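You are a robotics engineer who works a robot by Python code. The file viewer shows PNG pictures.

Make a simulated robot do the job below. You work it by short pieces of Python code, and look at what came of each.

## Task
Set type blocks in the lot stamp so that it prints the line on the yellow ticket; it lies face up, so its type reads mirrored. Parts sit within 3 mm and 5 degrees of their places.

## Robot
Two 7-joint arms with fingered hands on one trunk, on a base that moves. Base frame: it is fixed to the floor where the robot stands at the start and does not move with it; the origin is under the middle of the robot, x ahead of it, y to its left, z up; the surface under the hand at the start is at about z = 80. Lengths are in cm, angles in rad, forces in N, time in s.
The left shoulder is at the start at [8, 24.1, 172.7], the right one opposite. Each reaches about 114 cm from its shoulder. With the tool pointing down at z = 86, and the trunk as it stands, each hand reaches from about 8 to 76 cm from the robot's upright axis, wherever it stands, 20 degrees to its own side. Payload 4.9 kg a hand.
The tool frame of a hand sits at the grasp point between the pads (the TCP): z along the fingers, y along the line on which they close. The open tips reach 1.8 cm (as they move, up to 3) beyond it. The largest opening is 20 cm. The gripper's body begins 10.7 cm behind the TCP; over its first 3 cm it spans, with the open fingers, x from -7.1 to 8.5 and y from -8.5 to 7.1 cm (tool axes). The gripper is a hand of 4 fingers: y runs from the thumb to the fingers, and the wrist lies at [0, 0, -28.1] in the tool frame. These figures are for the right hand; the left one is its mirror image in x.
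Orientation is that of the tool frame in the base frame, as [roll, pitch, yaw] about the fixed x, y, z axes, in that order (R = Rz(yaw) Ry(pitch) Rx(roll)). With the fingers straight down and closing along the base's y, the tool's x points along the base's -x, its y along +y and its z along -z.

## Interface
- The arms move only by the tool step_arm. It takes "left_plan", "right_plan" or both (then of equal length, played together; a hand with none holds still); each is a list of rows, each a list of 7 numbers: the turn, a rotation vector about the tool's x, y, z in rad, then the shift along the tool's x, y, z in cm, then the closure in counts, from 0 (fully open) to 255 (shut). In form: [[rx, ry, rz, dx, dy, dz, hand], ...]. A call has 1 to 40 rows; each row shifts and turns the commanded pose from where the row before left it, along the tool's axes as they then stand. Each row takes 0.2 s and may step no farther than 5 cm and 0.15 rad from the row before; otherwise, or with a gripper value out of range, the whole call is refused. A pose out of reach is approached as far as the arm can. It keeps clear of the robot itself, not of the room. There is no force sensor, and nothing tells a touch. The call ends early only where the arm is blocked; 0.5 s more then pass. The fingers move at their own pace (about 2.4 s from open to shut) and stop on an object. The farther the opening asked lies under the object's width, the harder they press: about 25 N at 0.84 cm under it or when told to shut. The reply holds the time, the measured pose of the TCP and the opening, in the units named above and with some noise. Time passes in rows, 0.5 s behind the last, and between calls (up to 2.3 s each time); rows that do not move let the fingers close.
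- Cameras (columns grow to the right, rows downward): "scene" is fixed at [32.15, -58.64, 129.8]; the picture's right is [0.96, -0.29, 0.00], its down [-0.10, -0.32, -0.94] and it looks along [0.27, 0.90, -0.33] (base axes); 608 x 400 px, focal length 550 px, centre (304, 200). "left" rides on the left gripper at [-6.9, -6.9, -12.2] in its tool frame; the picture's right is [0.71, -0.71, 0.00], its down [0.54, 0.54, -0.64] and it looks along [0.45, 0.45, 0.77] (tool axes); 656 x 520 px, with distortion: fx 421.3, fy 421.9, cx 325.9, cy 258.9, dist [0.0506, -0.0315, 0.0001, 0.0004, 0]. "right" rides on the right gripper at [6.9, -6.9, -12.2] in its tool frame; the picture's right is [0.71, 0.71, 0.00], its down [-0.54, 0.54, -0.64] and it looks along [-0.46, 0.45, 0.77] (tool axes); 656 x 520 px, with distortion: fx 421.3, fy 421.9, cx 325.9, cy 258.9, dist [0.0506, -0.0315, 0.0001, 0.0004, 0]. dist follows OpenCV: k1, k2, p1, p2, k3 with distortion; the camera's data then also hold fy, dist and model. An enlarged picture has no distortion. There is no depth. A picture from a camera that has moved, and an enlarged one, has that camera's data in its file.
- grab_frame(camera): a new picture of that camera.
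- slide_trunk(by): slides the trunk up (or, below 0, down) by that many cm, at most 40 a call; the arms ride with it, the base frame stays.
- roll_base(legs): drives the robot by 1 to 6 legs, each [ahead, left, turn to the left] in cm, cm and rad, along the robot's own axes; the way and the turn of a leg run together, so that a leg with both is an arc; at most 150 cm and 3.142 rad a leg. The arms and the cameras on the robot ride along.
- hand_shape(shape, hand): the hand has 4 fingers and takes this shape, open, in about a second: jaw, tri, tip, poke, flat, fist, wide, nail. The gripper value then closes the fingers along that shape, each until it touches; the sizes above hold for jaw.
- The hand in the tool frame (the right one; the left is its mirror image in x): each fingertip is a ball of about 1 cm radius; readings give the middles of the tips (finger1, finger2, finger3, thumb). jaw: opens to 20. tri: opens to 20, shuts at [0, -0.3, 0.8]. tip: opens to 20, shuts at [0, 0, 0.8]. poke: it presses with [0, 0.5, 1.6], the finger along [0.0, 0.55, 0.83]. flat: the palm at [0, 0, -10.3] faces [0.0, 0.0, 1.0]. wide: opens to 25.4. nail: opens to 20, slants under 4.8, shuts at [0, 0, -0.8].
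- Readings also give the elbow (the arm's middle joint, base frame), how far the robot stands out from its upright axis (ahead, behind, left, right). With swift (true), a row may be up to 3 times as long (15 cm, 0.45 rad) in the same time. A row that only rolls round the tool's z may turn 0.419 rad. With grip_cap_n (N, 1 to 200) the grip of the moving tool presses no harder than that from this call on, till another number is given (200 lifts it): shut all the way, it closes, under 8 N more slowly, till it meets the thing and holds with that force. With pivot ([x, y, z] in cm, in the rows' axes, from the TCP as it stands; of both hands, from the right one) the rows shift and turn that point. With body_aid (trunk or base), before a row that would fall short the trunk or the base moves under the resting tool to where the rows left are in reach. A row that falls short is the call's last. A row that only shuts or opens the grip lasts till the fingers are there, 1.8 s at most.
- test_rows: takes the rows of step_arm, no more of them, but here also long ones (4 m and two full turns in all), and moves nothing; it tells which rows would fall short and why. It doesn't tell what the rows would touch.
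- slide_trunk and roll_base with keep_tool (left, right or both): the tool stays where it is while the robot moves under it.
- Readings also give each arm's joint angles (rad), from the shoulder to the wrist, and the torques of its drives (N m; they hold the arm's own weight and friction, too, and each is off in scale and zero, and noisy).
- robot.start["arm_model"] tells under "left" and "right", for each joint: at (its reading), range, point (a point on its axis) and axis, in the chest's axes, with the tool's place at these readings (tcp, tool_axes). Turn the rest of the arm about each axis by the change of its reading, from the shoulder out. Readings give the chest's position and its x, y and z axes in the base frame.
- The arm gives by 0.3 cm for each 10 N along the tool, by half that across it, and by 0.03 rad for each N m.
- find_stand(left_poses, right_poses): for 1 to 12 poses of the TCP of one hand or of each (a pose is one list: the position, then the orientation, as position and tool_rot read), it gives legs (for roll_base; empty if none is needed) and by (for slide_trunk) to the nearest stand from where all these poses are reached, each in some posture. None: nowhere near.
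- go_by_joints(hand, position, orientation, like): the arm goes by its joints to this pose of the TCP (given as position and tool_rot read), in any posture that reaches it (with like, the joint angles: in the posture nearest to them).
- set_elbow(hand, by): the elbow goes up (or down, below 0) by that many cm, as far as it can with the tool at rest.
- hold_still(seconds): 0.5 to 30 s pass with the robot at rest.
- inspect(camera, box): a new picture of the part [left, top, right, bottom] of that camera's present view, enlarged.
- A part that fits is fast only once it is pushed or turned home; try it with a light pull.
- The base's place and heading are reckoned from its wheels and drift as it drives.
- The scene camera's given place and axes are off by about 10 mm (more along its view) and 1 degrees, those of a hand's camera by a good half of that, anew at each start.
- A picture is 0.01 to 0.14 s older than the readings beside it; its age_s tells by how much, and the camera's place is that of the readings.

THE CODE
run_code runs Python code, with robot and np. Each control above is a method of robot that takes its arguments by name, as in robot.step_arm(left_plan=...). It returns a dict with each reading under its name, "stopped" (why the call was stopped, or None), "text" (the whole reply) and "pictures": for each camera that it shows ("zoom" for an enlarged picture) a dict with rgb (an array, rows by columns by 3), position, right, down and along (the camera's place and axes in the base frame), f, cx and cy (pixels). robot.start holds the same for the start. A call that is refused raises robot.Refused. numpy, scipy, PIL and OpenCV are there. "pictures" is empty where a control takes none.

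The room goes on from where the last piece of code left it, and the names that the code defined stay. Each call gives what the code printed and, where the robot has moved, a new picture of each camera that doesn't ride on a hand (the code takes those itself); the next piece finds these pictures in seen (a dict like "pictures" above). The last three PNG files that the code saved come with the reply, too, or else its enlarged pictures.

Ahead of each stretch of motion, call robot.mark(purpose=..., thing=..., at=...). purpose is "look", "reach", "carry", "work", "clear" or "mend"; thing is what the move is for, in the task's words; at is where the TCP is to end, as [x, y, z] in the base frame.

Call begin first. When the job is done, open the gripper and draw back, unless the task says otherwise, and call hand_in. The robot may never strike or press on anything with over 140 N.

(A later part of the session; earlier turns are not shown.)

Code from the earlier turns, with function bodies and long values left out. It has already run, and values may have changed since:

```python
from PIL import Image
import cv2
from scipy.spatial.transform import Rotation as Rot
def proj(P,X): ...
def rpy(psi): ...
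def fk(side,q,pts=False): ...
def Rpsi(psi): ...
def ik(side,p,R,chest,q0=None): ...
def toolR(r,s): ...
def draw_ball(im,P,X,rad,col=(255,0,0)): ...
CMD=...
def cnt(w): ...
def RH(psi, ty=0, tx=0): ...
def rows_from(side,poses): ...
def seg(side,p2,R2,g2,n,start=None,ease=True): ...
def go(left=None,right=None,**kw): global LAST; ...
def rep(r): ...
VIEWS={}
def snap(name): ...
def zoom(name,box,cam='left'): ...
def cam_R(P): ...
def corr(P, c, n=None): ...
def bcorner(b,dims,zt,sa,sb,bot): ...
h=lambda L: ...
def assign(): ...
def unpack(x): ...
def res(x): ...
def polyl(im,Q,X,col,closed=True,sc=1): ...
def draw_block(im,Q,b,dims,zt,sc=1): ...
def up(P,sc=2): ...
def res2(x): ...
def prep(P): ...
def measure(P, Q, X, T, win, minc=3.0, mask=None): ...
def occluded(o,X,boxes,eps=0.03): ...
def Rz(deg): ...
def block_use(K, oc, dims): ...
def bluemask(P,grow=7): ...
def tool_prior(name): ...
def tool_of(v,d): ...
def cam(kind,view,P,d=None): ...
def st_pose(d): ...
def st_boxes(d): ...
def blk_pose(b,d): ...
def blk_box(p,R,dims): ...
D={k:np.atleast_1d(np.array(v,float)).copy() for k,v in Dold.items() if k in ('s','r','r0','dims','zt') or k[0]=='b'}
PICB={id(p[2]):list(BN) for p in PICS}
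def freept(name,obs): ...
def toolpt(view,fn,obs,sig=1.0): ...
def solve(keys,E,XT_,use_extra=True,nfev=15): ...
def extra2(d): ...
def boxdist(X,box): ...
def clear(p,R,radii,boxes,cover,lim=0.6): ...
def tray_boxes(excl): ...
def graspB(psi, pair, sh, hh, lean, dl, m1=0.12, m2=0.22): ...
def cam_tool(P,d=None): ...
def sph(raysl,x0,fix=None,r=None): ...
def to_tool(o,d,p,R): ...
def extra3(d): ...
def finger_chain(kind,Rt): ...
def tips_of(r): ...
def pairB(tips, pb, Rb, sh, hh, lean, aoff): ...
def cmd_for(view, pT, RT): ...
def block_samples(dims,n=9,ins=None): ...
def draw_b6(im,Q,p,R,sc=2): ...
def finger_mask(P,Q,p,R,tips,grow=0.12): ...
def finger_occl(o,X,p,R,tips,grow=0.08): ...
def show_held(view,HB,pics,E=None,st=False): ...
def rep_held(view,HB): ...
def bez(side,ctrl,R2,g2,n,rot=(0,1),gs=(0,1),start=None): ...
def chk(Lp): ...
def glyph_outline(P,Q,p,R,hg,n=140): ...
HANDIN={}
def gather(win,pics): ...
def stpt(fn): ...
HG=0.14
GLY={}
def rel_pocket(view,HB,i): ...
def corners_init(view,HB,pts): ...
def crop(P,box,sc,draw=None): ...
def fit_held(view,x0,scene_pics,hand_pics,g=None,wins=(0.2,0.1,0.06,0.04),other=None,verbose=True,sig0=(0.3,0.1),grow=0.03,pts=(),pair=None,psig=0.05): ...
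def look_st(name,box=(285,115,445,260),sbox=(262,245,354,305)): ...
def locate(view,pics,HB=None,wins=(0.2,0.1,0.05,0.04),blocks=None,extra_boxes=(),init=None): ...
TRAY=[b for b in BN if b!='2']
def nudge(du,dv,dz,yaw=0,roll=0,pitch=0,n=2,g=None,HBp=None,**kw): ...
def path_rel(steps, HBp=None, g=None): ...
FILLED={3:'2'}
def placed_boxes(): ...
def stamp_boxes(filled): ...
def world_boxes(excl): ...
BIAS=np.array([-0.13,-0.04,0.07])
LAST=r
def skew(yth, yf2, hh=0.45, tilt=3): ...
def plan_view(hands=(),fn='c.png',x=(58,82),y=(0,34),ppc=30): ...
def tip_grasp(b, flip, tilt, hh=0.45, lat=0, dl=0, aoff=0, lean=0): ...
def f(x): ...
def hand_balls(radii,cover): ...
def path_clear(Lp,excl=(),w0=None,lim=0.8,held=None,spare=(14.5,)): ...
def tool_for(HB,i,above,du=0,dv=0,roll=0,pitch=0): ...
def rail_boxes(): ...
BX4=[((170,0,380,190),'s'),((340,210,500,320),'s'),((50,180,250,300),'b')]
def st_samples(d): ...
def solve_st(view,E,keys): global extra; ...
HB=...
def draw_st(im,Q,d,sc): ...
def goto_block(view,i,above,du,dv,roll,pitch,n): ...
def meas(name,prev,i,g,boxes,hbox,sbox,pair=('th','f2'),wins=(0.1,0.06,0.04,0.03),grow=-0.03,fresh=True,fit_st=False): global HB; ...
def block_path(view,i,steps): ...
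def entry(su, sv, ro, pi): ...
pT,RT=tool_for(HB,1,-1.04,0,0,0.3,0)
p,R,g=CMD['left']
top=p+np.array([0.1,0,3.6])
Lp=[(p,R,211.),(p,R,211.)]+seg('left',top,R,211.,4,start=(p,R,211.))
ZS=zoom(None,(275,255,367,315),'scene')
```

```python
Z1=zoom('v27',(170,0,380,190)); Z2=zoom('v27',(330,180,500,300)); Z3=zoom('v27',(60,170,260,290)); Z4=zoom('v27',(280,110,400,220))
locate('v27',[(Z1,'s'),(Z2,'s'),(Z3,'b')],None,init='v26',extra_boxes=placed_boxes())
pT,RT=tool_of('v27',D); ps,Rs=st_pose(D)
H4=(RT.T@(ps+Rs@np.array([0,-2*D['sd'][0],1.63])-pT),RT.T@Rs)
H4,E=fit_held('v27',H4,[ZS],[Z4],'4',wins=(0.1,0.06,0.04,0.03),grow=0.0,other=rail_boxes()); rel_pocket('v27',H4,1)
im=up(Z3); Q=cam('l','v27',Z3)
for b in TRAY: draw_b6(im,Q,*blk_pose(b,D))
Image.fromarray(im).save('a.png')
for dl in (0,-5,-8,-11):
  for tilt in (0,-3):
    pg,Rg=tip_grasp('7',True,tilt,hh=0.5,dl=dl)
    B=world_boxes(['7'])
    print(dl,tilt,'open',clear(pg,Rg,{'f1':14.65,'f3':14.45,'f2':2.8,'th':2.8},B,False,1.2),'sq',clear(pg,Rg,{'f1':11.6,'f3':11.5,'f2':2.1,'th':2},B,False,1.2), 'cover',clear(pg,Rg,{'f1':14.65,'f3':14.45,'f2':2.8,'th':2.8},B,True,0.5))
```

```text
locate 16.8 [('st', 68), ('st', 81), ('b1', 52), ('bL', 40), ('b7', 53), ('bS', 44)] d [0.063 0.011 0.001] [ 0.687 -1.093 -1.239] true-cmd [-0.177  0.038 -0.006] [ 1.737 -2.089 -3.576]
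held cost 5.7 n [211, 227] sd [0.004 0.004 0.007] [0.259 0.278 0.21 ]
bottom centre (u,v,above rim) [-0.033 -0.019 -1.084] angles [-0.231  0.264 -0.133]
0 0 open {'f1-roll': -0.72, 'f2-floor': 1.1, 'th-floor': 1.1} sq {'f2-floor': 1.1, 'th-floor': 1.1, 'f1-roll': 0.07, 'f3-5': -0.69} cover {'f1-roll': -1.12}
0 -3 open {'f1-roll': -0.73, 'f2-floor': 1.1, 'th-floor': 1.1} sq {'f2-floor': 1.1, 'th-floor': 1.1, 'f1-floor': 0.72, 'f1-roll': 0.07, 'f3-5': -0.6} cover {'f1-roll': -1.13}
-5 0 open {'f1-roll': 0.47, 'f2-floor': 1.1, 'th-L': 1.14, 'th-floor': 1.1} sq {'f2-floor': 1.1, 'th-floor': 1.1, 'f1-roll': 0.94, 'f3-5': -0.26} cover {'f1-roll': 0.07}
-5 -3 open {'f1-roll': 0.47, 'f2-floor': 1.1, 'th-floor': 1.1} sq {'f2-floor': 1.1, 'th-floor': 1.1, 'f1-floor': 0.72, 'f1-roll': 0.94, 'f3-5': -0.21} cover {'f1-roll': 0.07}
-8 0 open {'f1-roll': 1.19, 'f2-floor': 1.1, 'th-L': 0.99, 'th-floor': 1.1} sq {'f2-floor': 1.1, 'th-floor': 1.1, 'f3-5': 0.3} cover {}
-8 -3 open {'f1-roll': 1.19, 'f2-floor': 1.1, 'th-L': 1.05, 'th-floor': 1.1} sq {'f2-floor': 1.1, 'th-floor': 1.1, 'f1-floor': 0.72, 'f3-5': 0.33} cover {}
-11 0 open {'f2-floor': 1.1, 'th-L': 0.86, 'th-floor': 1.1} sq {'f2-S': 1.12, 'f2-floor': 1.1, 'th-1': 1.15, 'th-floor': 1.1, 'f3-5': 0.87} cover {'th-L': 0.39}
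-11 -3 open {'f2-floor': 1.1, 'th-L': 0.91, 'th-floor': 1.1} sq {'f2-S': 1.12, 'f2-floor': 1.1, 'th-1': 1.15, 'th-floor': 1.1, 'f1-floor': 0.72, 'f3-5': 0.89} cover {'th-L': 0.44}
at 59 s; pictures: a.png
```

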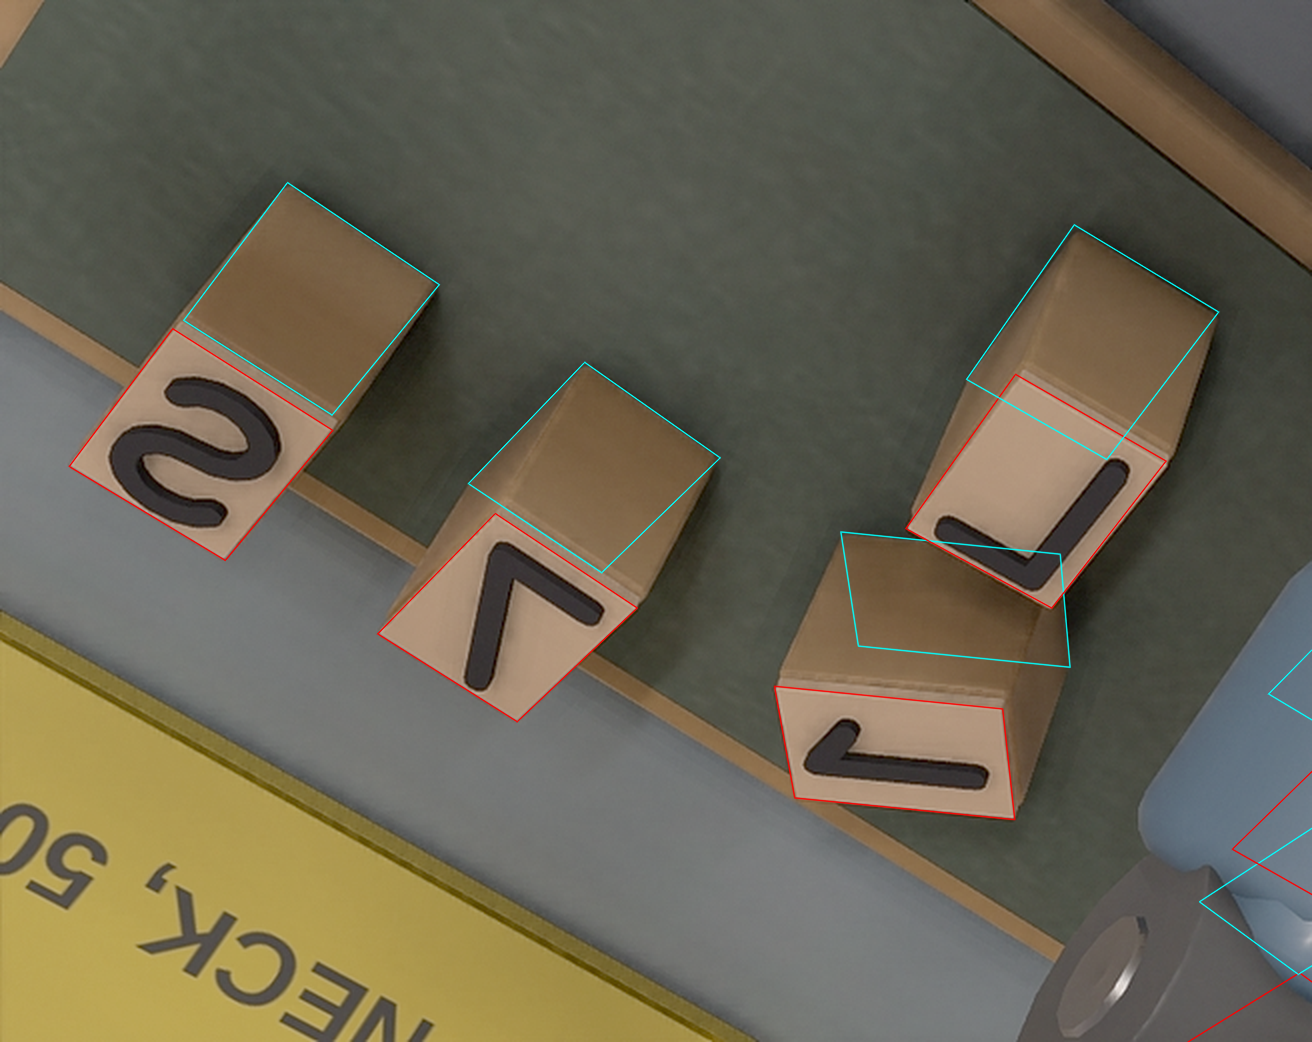

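```python
pg,Rg=tip_grasp('7',True,0,hh=0.5,dl=-9)
hov=pg+np.array([0,0,2.7])-BIAS
p,R,g=CMD['left']
Lp=bez('left',[p+np.array([7,0.3,1.2]),hov+np.array([-0.5,0,7.5]),hov],Rg,211.,12,rot=(0.0,0.7))
chk(Lp); path_clear(Lp,excl=[],w0=3.45,lim=1.5)
print(robot.test_rows(left_plan=rows_from('left',Lp))['text'][:300])
robot.mark(purpose='reach',thing='type block 7',at=[float(x) for x in pg])
r=go(left=Lp)
snap('v28'); D['v28']=np.zeros(6)
Image.fromarray(up(VIEWS['v28']['P'])).save('b.png')
```

```text
rows 12 max turn 0.029 max step 2.42
closest {'f1-roll': (1.29, 11), 'th-7': (1.35, 11)}
every row is in reach
left fingertips at the last pose, as now bent (base frame): [[73.2, -2.1, 88.1], [75.2, 12.7, 86.0], [71.8, 26.9, 88.0], [69.8, 12.4, 86.0]]
t 61.4 stopped None pos [72.4, 12.61, 86.57] err [-0.272  0.077 -0.157] roterr(mrad) [ 0.021 -0.407  4.824] w 3.42
 tips [[-14.65, -0.03, -1.27], [-0.01, 2.7, 0.73], [14.39, 0.0, -1.17], [-0.05, -2.74, 0.73]]  q [-0.222, 0.473, 0.075, 1.04, -0.033, -1.508, 0.209]  tau [-0.64, 26.96, -0.72, 13.04, 0.18, 0.06, 0.19] chest [0.82, -0.1, 159.75]
cam in tool [ -6.908  -6.792 -12.373] [0.4544, 0.4527, 0.7673]
at 61 s; pictures: scene, b.png
```

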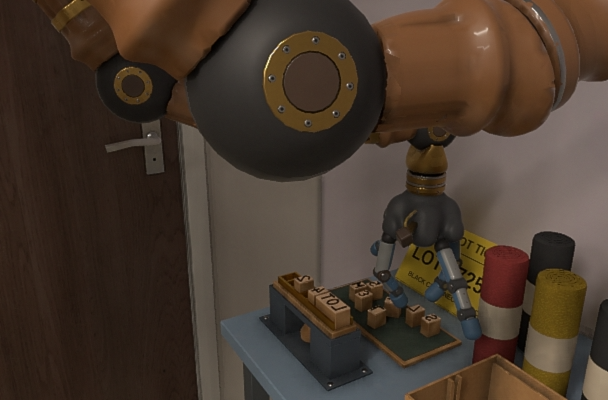

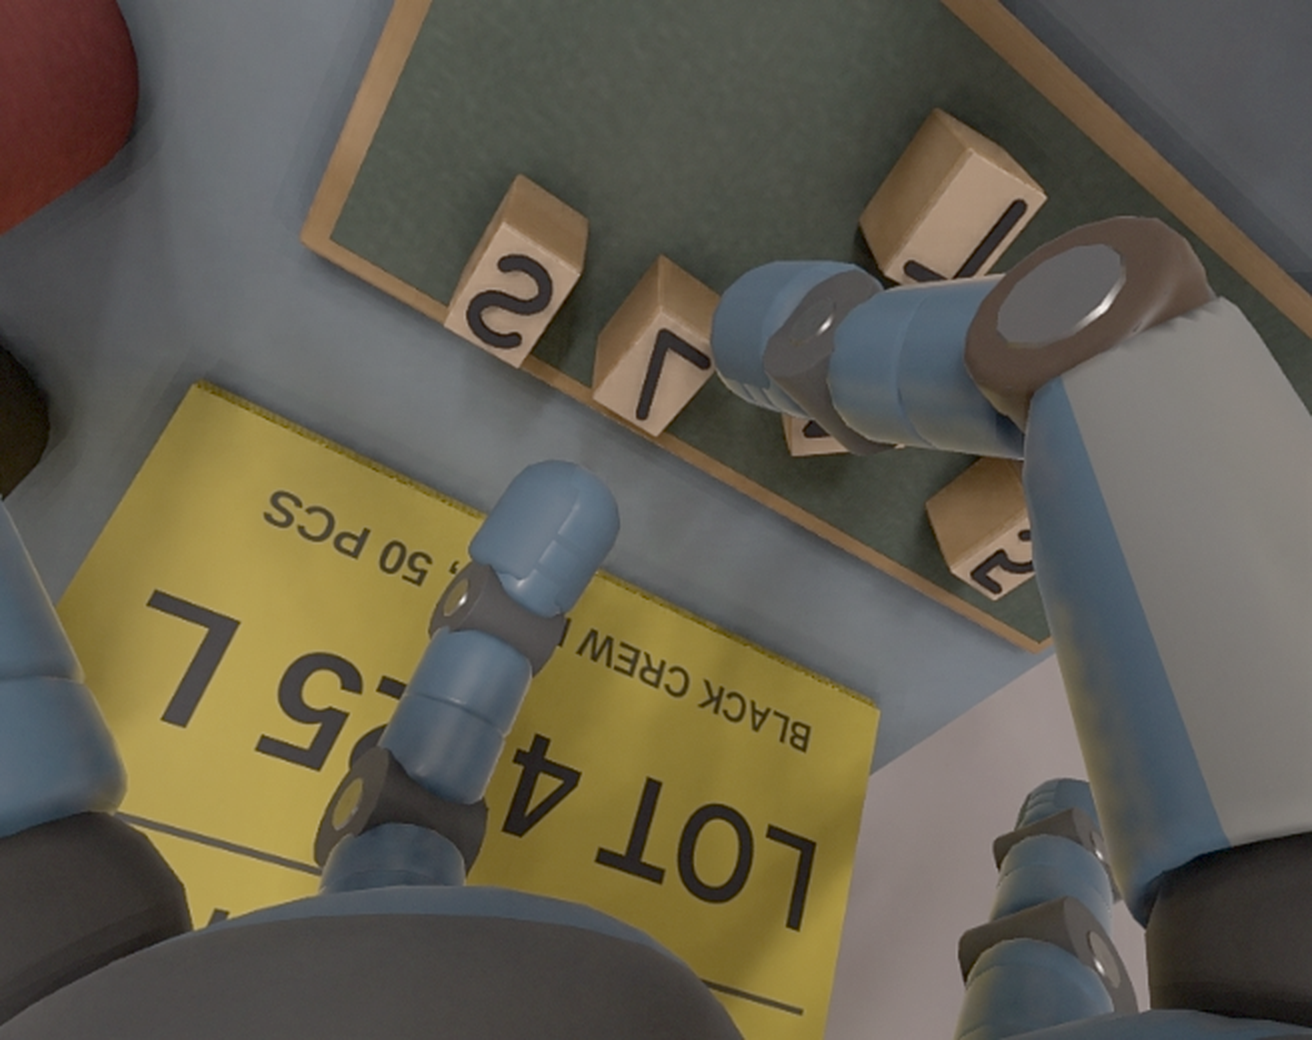

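```python
Z1=zoom('v28',(210,80,370,225)); Z2=zoom('v28',(420,45,540,150)); Z3=zoom('v28',(450,215,540,310)); Z7=zoom('v28',(275,120,385,225))
ZS=zoom(None,(345,270,450,345),'scene')
locate('v28',[(Z1,'b'),(Z2,'b'),(Z3,'b')],None,init='v27')
pT,RT=tool_of('v28',D); print('true tool',pT,'measured',LAST['left_position'])
im=up(Z1); Q=cam('l','v28',Z1)
for b in TRAY: draw_b6(im,Q,*blk_pose(b,D))
Image.fromarray(im).save('a.png')
im=up(ZS); Q=cam('s',None,ZS)
for b in TRAY: draw_b6(im,Q,*blk_pose(b,D))
Image.fromarray(im).save('b.png')
print(HG)
```

```text
locate 25.4 [('b7', 48), ('bS', 54), ('bL', 37), ('b5', 15)] d [ 0.052 -0.089  0.072] [ 0.125 -0.037 -0.643] true-cmd [-0.189 -0.025 -0.016] [0.428 0.972 3.634]
true tool [72.483 12.509 86.712] measured [72.4, 12.61, 86.57]
0.14
at 61 s; pictures: a.png, b.png
```

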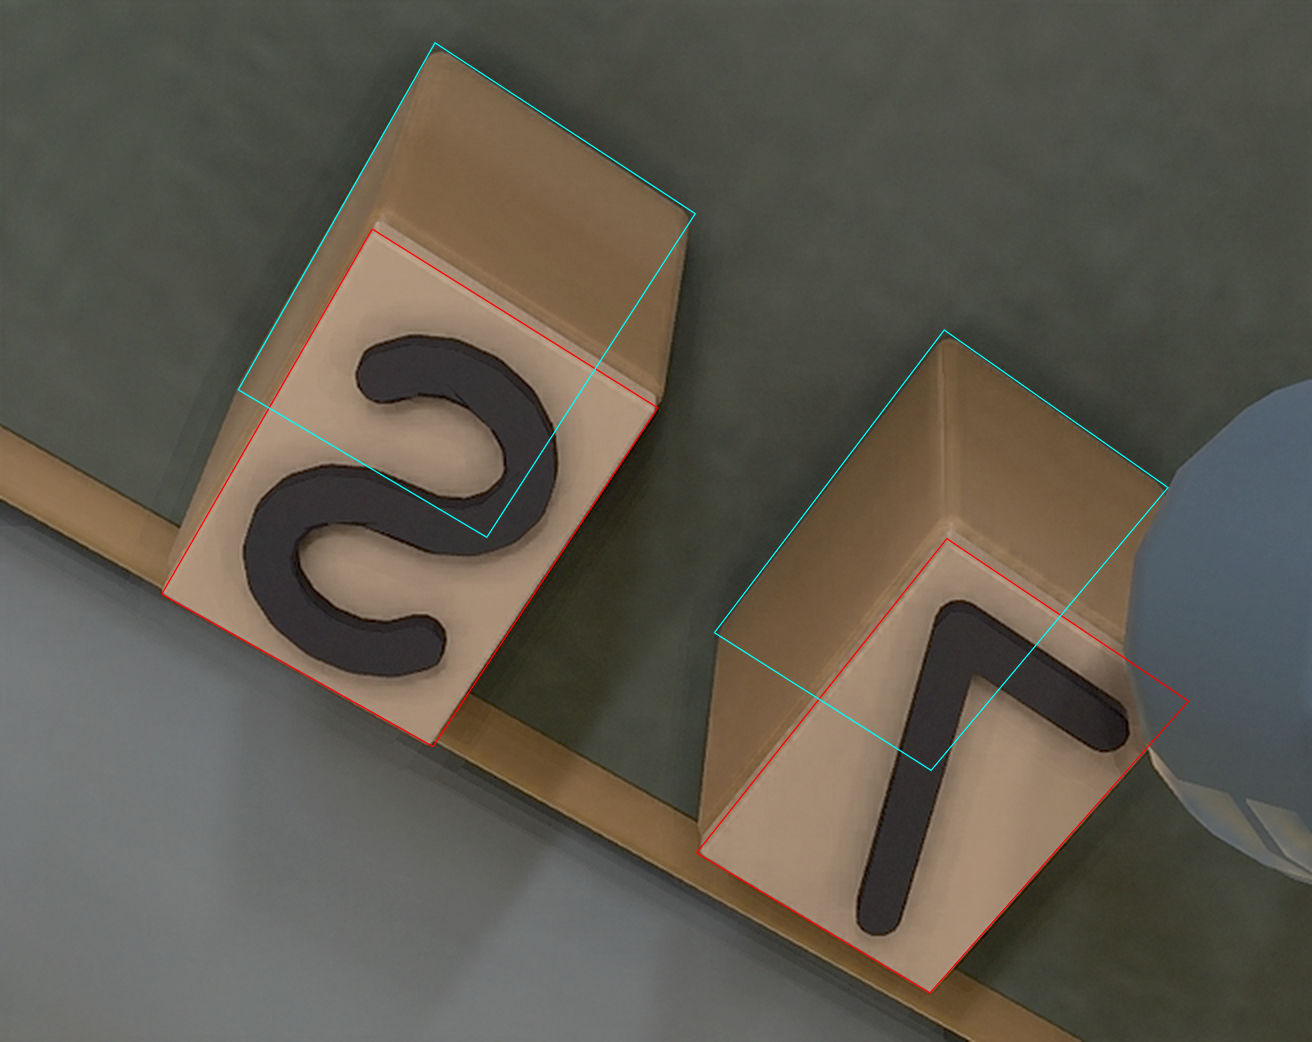

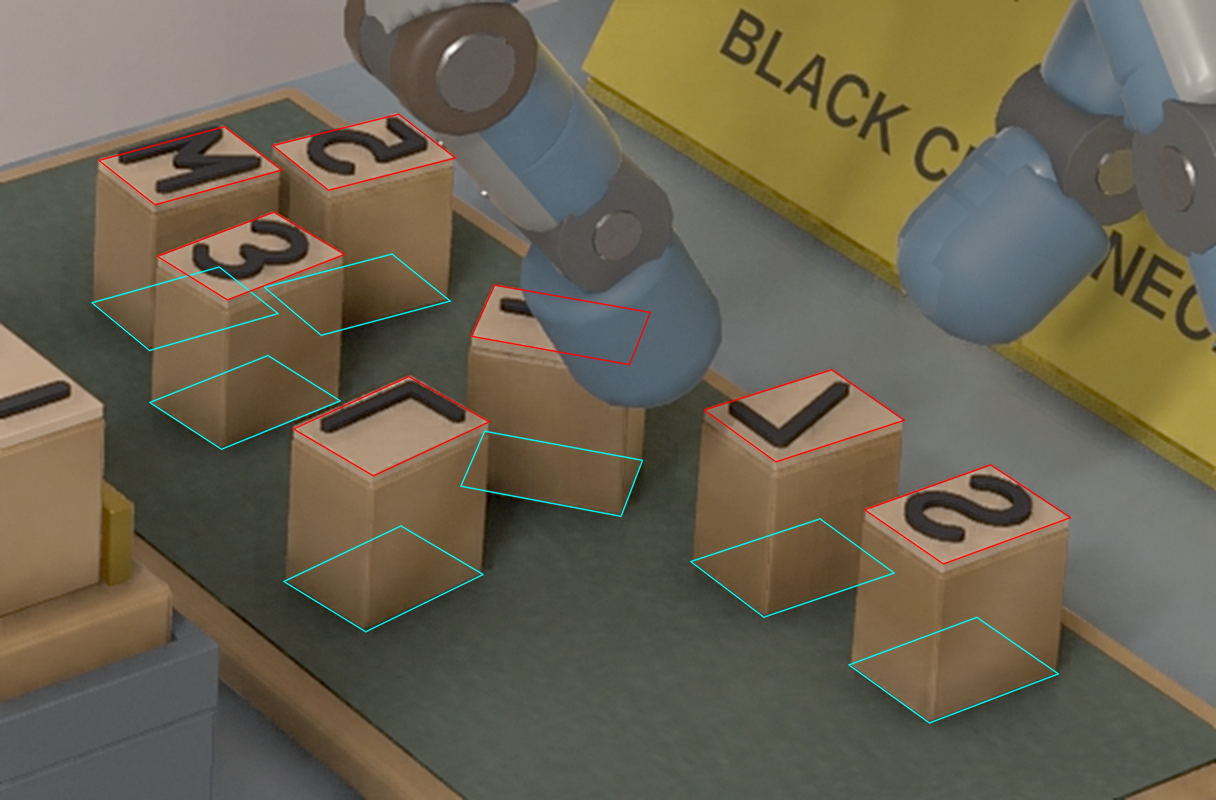

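```python
pT,RT=tool_of('v28',D)
HANDIN[id(ZS)]=('v28',[]); PICB[id(ZS)]=list(TRAY)
HANDIN[id(Z7)]=('v28',[]); PICB[id(Z7)]=['7']
Z27=VIEWS['v27']['zoom'][2]
old={b:D['b'+b].copy() for b in TRAY}
for win in (0.05,0.04):
    E=gather(win,[('l','v28',Z1,'b'),('l','v28',Z2,'b'),('l','v28',Z3,'b'),('l','v28',Z7,'b'),('l','v27',Z27,'b'),('s',None,ZS,'b')])
    s=solve(['v28','b7','bL'],E,[],use_extra=False)
print(s.cost,{b:D['b'+b]-old[b] for b in ('7','L')},D['v28'])
Q=cam('l','v28',Z7); GLY['7']=glyph_outline(Z7,Q,*blk_pose('7',D),HG)
print(len(GLY['7'][0]),GLY['7'][0].min(0),GLY['7'][0].max(0)); print('4',GLY['4'][0].min(0),GLY['4'][0].max(0)); print('2',GLY['2'][0].min(0),GLY['2'][0].max(0))
im=up(Z7); draw_b6(im,Q,*blk_pose('7',D)); pb,Rb=blk_pose('7',D)
for q in proj(Q,pb+(GLY['7'][0]+[0,0,HG])@Rb.T): cv2.circle(im,(int(q[0]*2+.5),int(q[1]*2+.5)),2,(0,255,0),-1)
Image.fromarray(im).save('a.png')
pg,Rg=tip_grasp('7',True,0,hh=0.5,dl=-9)
pc,Rc=cmd_for('v28',pg,Rg); print(pc,CMD['left'][0])
print(clear(pg,Rg,{'f1':14.65,'f3':14.45,'f2':2.7,'th':2.74},world_boxes([]),False,1.3))
print(clear(pg,Rg,{'f1':11.6,'f3':11.5,'f2':2.1,'th':2},world_boxes(['7']),False,1.3))
```

```text
31.016831971681267 {'7': array([-0.003,  0.   , -0.214]), 'L': array([ 0.018,  0.028, -1.061])} [ 0.075 -0.069  0.02  -0.001  0.    -0.001]
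116 [-1.055 -0.672  0.   ] [1.138 0.647 0.   ]
4 [-1.163 -0.645 -0.   ] [ 1.071  0.728 -0.   ]
2 [-1.044 -0.665  0.   ] [1.051 0.669 0.   ]
[72.705 12.498 84.166] [72.672 12.533 86.727]
{'f2-7': 0.37, 'f2-floor': 1.1, 'th-L': 0.96, 'th-7': 0.41, 'th-floor': 1.1}
{'f2-S': 1.19, 'f2-floor': 1.1, 'th-1': 1.21, 'th-floor': 1.1, 'f3-5': 0.52, 'f3-floor': 1.29}
at 61 s; pictures: a.png
```

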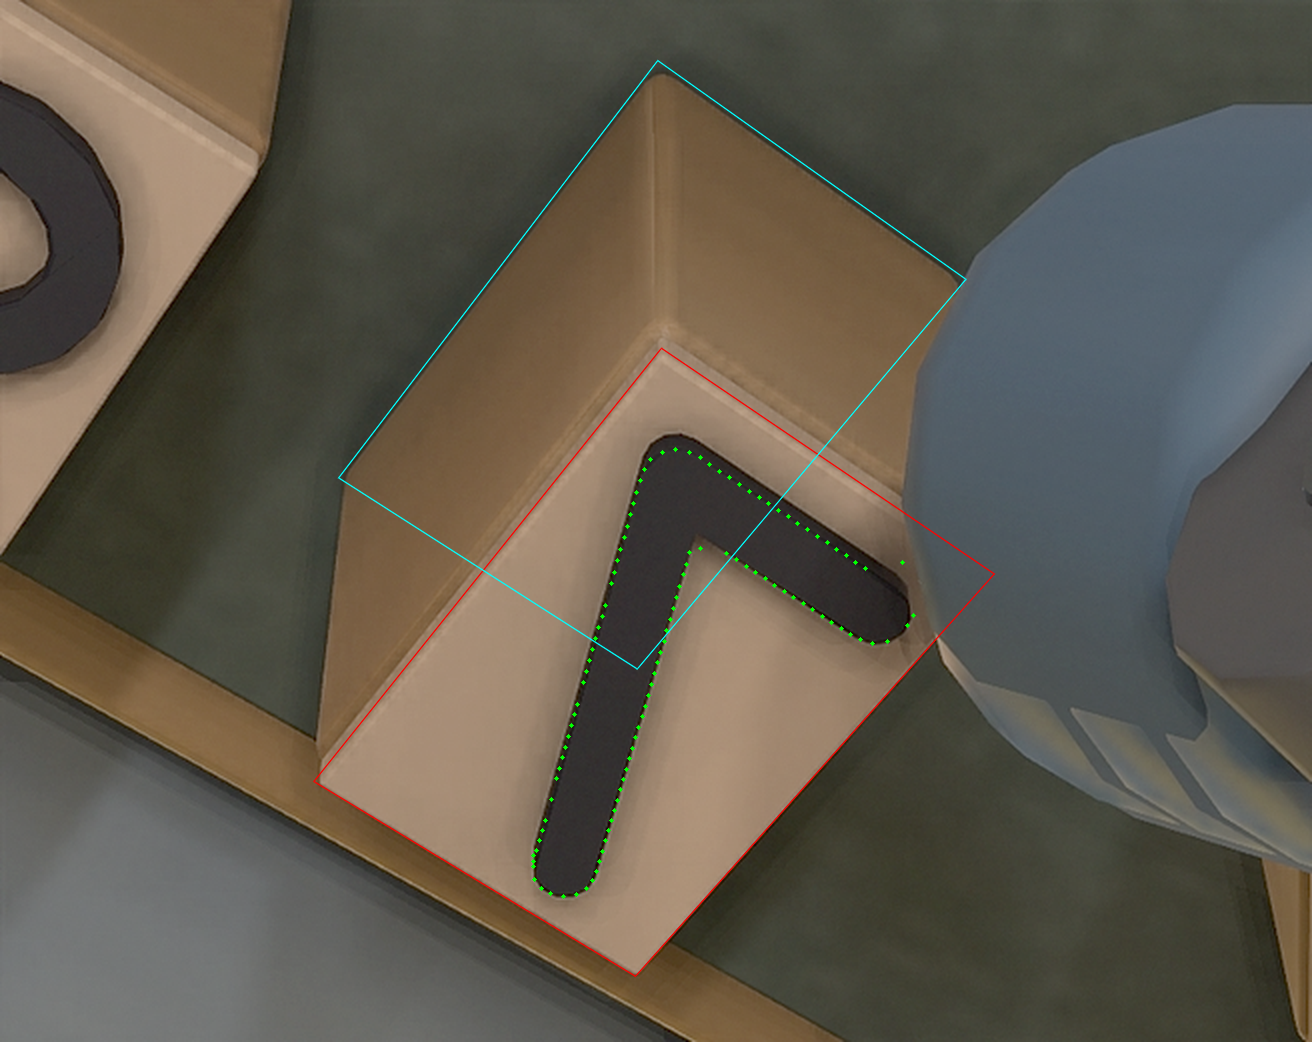

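```python
gx,gn=GLY['7']; k=gx[:,0]<1.09; GLY['7']=(gx[k],gn[k])
Lp=seg('left',pc,Rc,211.,4)+[(pc,Rc,211.)]+[(pc,Rc,229.)]
r=go(left=Lp,grip_cap_n=14)
snap('v29'); D['v29']=np.zeros(6)
Z=zoom('v29',(255,125,415,270)); Z1=zoom('v29',(180,100,300,220)); ZS=zoom(None,(365,275,450,345),'scene')
locate('v29',[(Z1,'b'),(zoom('v29',(420,45,560,170)),'b')],None,init='v28',blocks=[b for b in TRAY if b!='7'])
pT,RT=tool_of('v29',D); pb,Rb=blk_pose('7',D)
HB=(RT.T@(pb-pT),RT.T@Rb)
HB,E=fit_held('v29',HB,[ZS],[Z],'7',wins=(0.2,0.1,0.06,0.04),pair=('th','f2'),grow=-0.03,psig=0.15,other=[blk_box(*blk_pose('S',D),D['dims'])]); rep_held('v29',HB)
show_held('v29',HB,[('s',ZS),('l',Z)],E)
```

```text
t 63.7 stopped None pos [72.56, 12.48, 83.96] err [-0.145 -0.018 -0.206] roterr(mrad) [-0.509  3.844  1.791] w 2.53
 tips [[-13.05, 0.04, -0.11], [0.08, 1.94, 0.68], [12.9, -0.03, 0.06], [0.01, -1.94, 0.74]]  q [-0.218, 0.492, 0.073, 0.944, -0.033, -1.433, 0.202]  tau [-0.31, 28.16, -0.72, 13.15, 0.06, 0.05, 0.23] chest [0.82, -0.1, 159.75]
cam in tool [ -6.914  -6.807 -12.292] [0.4541, 0.4548, 0.7661]
locate 7.7 [('bS', 57), ('bL', 18)] d [0.022 0.044 0.07 ] [0.188 0.18  0.612] true-cmd [-0.08   0.009 -0.099] [-0.527  3.587  2.524]
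held cost 4.9 n [161, 201] sd [0.005 0.005 0.007] [0.144 0.114 0.164]
in tool [-0.035  0.009  0.121] world euler [   0.082    0.216 -172.32 ]
  f2 [-1.93   0.058 -0.571]
  th [ 1.941 -0.221 -0.607]
at 64 s; pictures: scene, a.png, b.png
```

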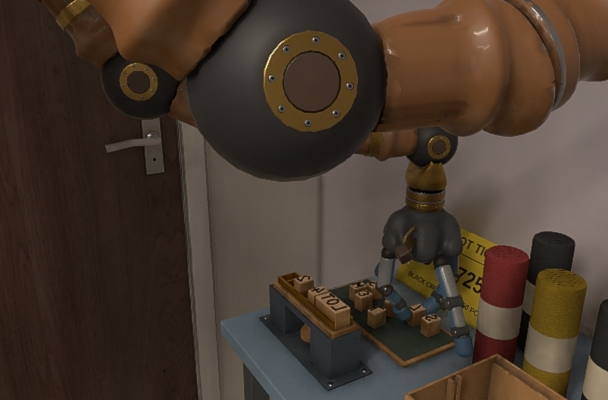

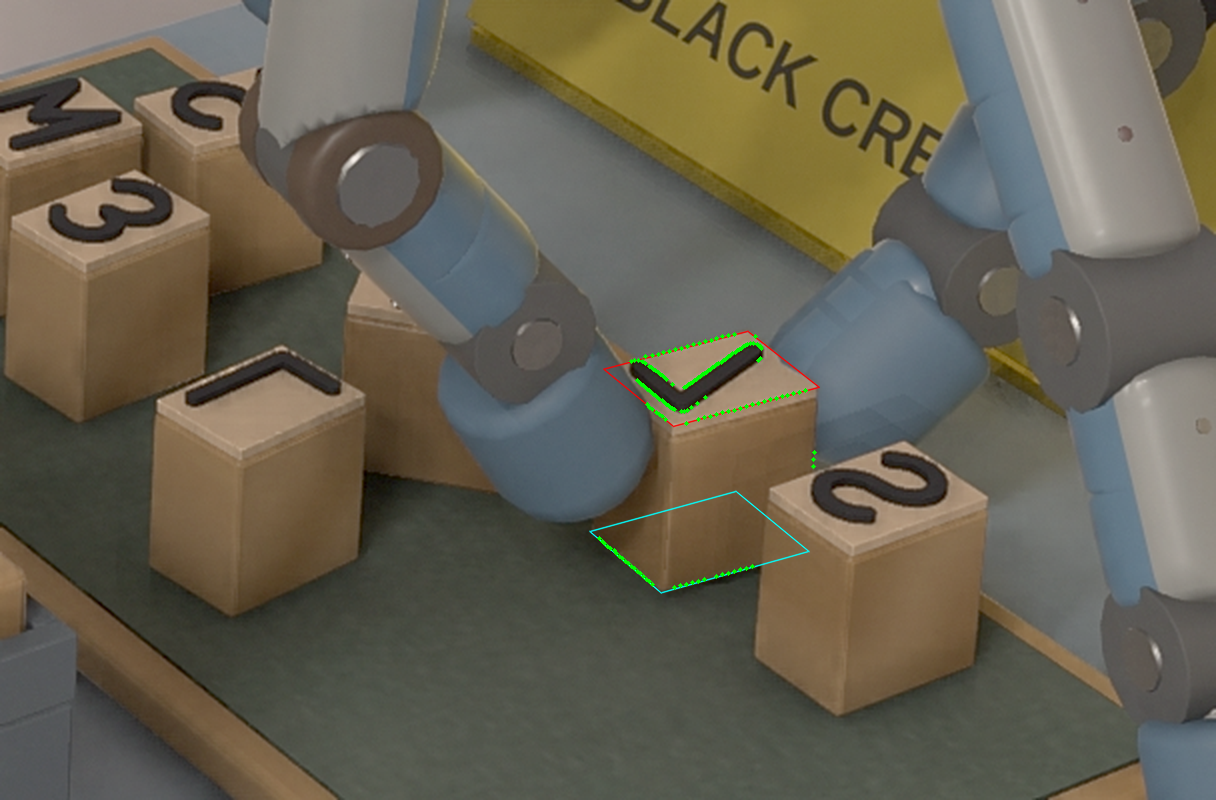

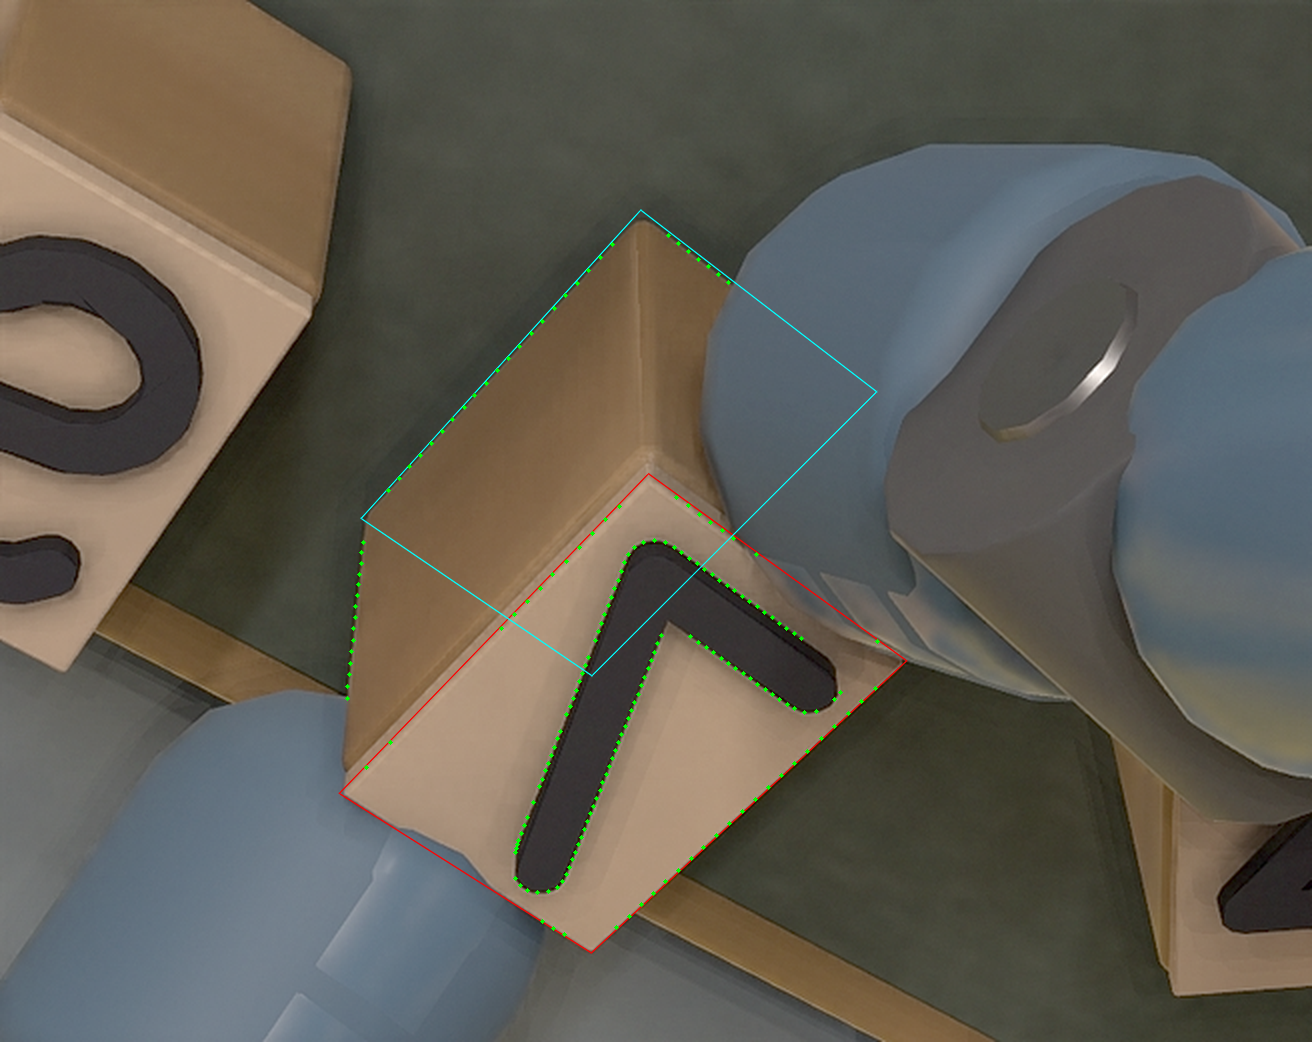

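```python
TRAY.remove('7')
def turn_path(ctrl,R2,g2,n,sign,rot=(0,1),gs=(0,1),e=0.15):
    Lp=bez('left',ctrl,CMD['left'][1],g2,n,gs=gs); R=CMD['left'][1]
    M=R2@R.T; a=np.arctan2(M[1,0]-M[0,1],M[0,0]+M[1,1])
    if sign*a<0: a+=sign*2*np.pi
    Rr=Rot.from_matrix((Rz(np.degrees(a))@R).T@R2).as_rotvec(); out=[]
    for j,(p,_,g) in enumerate(Lp):
        t=np.clip(((j+1)/n-rot[0])/(rot[1]-rot[0]),0,1)
        # trapezoid speed profile
        s=(t*t/(2*e) if t<e else (t-e/2 if t<=1-e else 1-e-(1-t)**2/(2*e)))/(1-e)
        out.append((p,Rz(np.degrees(a*s))@R@Rot.from_rotvec(Rr*s).as_matrix(),g))
    print('turn',np.degrees(a)); return out
def ticket_d(X):
    bl=np.array([77.1,29.4,80.5]); tl=np.array([83.8,31.2,92.5]); ev=np.array([0.26,-0.966,0]); eu=(tl-bl)/np.linalg.norm(tl-bl); Rk=np.c_[eu,ev,np.cross(eu,ev)]
    return boxdist(X,((bl+tl)/2+ev*12,Rk,[7,12,0.2]))
_wb=world_boxes
def world_boxes(excl):
    B=_wb(excl); B['ticket']=ticket_d; return B
pT,RT=tool_for(HB,2,2.3,0.0,0.03,3,-2); pe=pT-BIAS
p,R,g=CMD['left']
Lp=turn_path([p+np.array([0,0,11]),np.array([64,13,99.5]),pe+np.array([0.5,0,3.5]),pe],RT,229.,28,-1,rot=(0.1,1.0),e=0.12)
chk(Lp); path_clear(Lp,held=HB,lim=2.0,spare=(11.5,13.0))
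print(np.array([q[0] for q in Lp]).round(1)[::2].tolist())
print(robot.test_rows(left_plan=rows_from('left',Lp))['text'][:400])
```

```text
turn -174.05831127723363
rows 28 max turn 0.137 max step 1.32
closest {'f2-S': (1.2, 0), 'f2-floor': (1.56, 0), 'th-1': (1.21, 0), 'th-L': (1.58, 0), 'th-floor': (1.56, 0), 'f1-floor': (1.75, 0), 'f1-roll': (1.36, 0), 'f3-5': (0.74, 0), 'f3-floor': (1.76, 0), 'blk-1': (1.43, 4), 'blk-S': (1.41, 3), 'blk-p3': (0.56, 27), 'blk-p1': (0.55, 27), 'f2-p3': (1.79, 27), 'f2-p1': (1.87, 27), 'th-p1': (1.89, 27)}
[[72.7, 12.5, 84.6], [72.6, 12.5, 85.7], [72.4, 12.5, 87.2], [72.0, 12.5, 89.0], [71.1, 12.6, 91.1], [69.7, 12.7, 93.1], [67.8, 12.8, 94.8], [65.5, 12.9, 96.1], [63.0, 13.0, 96.9], [60.6, 13.1, 97.1], [58.4, 13.1, 96.9], [56.6, 13.2, 96.3], [55.3, 13.2, 95.4], [54.7, 13.3, 94.5]]
every row is in reach
left fingertips at the last pose, as now bent (base frame): [[52.6, 26.1, 94.9], [52.5, 13.0, 93.3], [56.3, 0.5, 93.3], [56.5, 13.6, 93.5]]
at 64 s; pictures: scene
```

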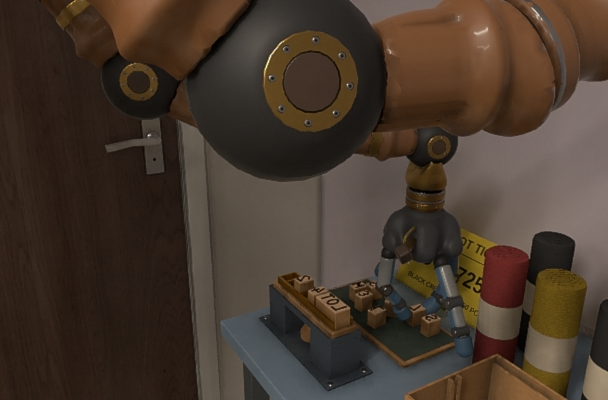

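```python
robot.mark(purpose='carry',thing='type block 7',at=[float(x) for x in tool_for(HB,2,-1.05)[0]])
r=go(left=Lp)
snap('v30'); D['v30']=np.zeros(6)
Image.fromarray(up(VIEWS['v30']['P'])).save('b.png')
ZS=zoom(None,(268,235,368,305),'scene'); Image.fromarray(up(ZS)).save('a.png')
```

```text
t 69.8 stopped None pos [54.54, 13.26, 94.09] err [-0.113 -0.003 -0.029] roterr(mrad) [ 0.96  -1.139  2.599] w 2.53
 tips [[-11.61, -0.01, 0.65], [0.08, 1.94, 0.68], [11.65, 0.06, 0.58], [0.01, -1.94, 0.74]]  q [0.098, 0.045, -0.38, 1.803, -0.052, -1.831, -2.724]  tau [-0.6, 14.36, -0.31, 13.67, -0.18, 0.09, 0.27] chest [0.6, -0.07, 159.65]
cam in tool [ -6.935  -6.929 -12.186] [0.4546, 0.4555, 0.7655]
at 70 s; pictures: scene, b.png, a.png
```

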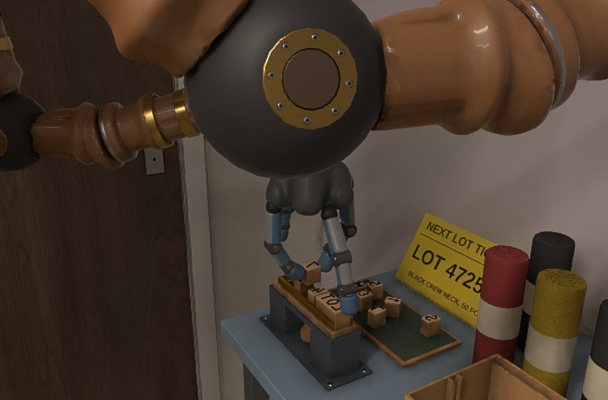

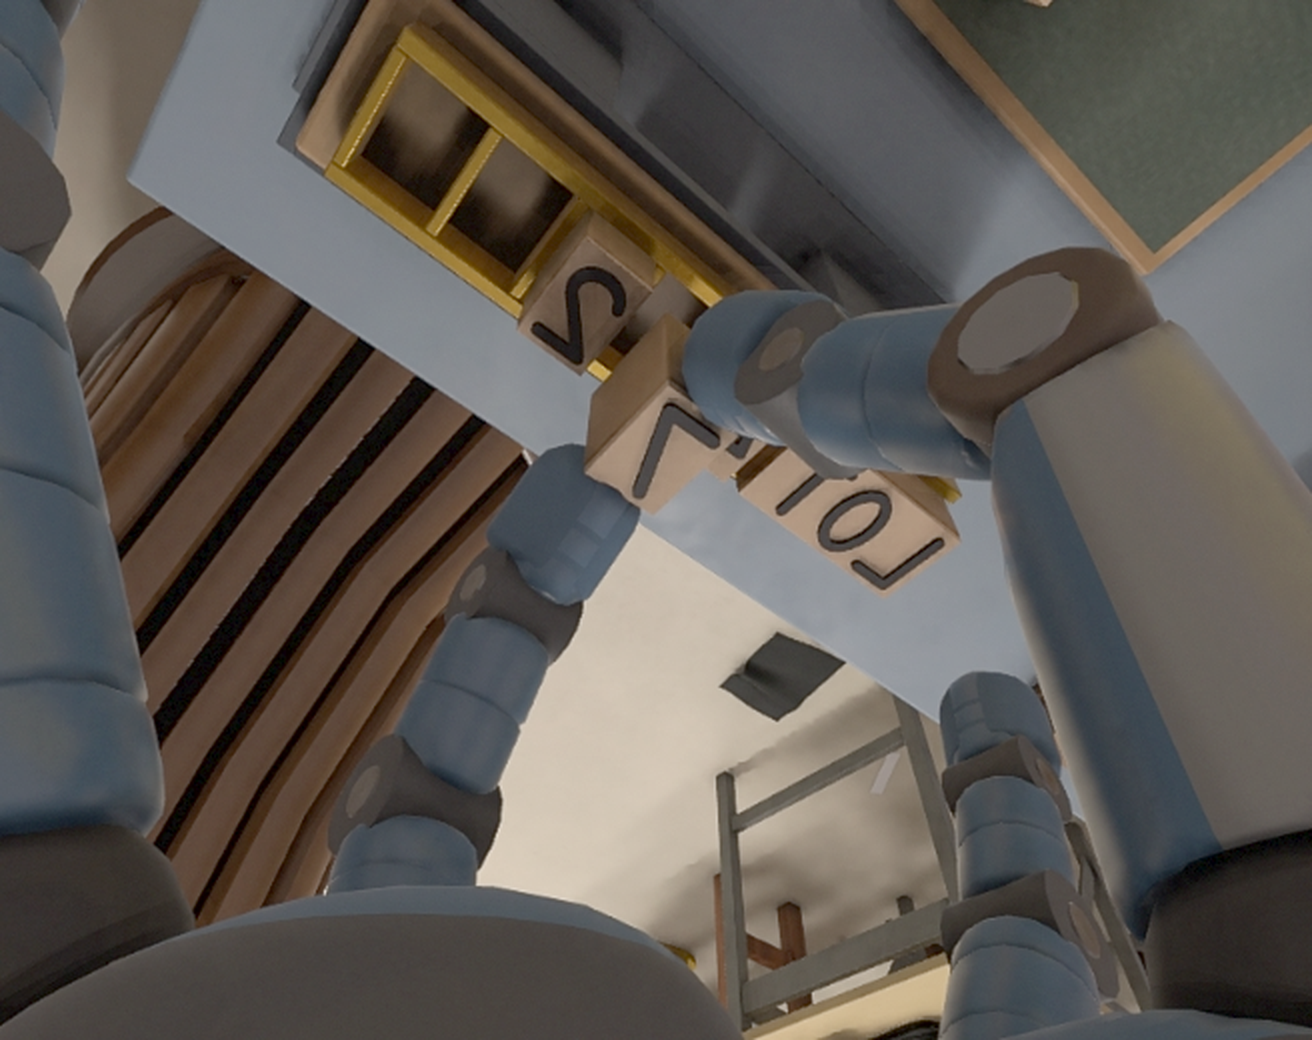

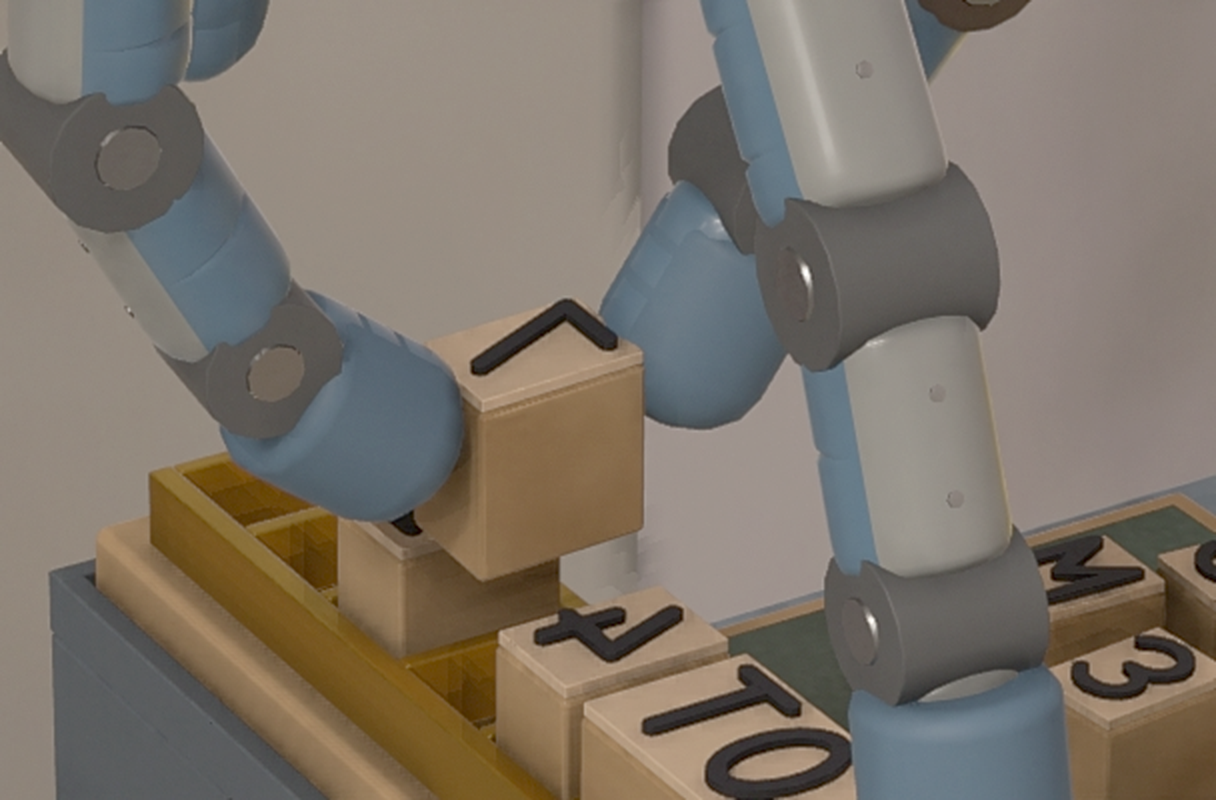

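```python
BX7=[((150,0,340,190),'s'),((355,205,495,310),'s')]
D['v30']=np.zeros(6)
Z=zoom('v30',(255,125,415,270)); pics=[(zoom('v30',b),w) for b,w in BX7]
locate('v30',pics+[(Z,'s')],HB,wins=(0.25,0.15,0.08,0.05,0.04),extra_boxes=placed_boxes())
HB,E=fit_held('v30',HB,[ZS],[Z],'7',wins=(0.15,0.1,0.06,0.04,0.03),pair=('th','f2'),grow=-0.03,other=rail_boxes()+placed_boxes(),psig=0.15); rep_held('v30',HB); rel_pocket('v30',HB,2)
show_held('v30',HB,[('s',ZS),('l',Z)],E,st=True)
im=up(pics[0][0]); draw_st(im,cam('l','v30',pics[0][0]),D,2); Image.fromarray(im).save('c.png')
```

```text
locate 12.2 [('st', 126), ('st', 25), ('st', 25)] d [0.069 0.092 0.065] [-0.502 -0.446 -0.325] true-cmd [-0.032  0.117  0.028] [-0.004 -1.085  1.904]
held cost 16.5 n [156, 187] sd [0.003 0.004 0.004] [0.157 0.122 0.171]
in tool [0.02  0.044 0.187] world euler [ 3.061 -1.827 13.822]
  f2 [-1.888  0.118 -0.513]
  th [ 1.982 -0.179 -0.532]
bottom centre (u,v,above rim) [0.086 0.115 2.187] angles [ 3.061 -1.827  0.386]
at 70 s; pictures: a.png, b.png, c.png
```

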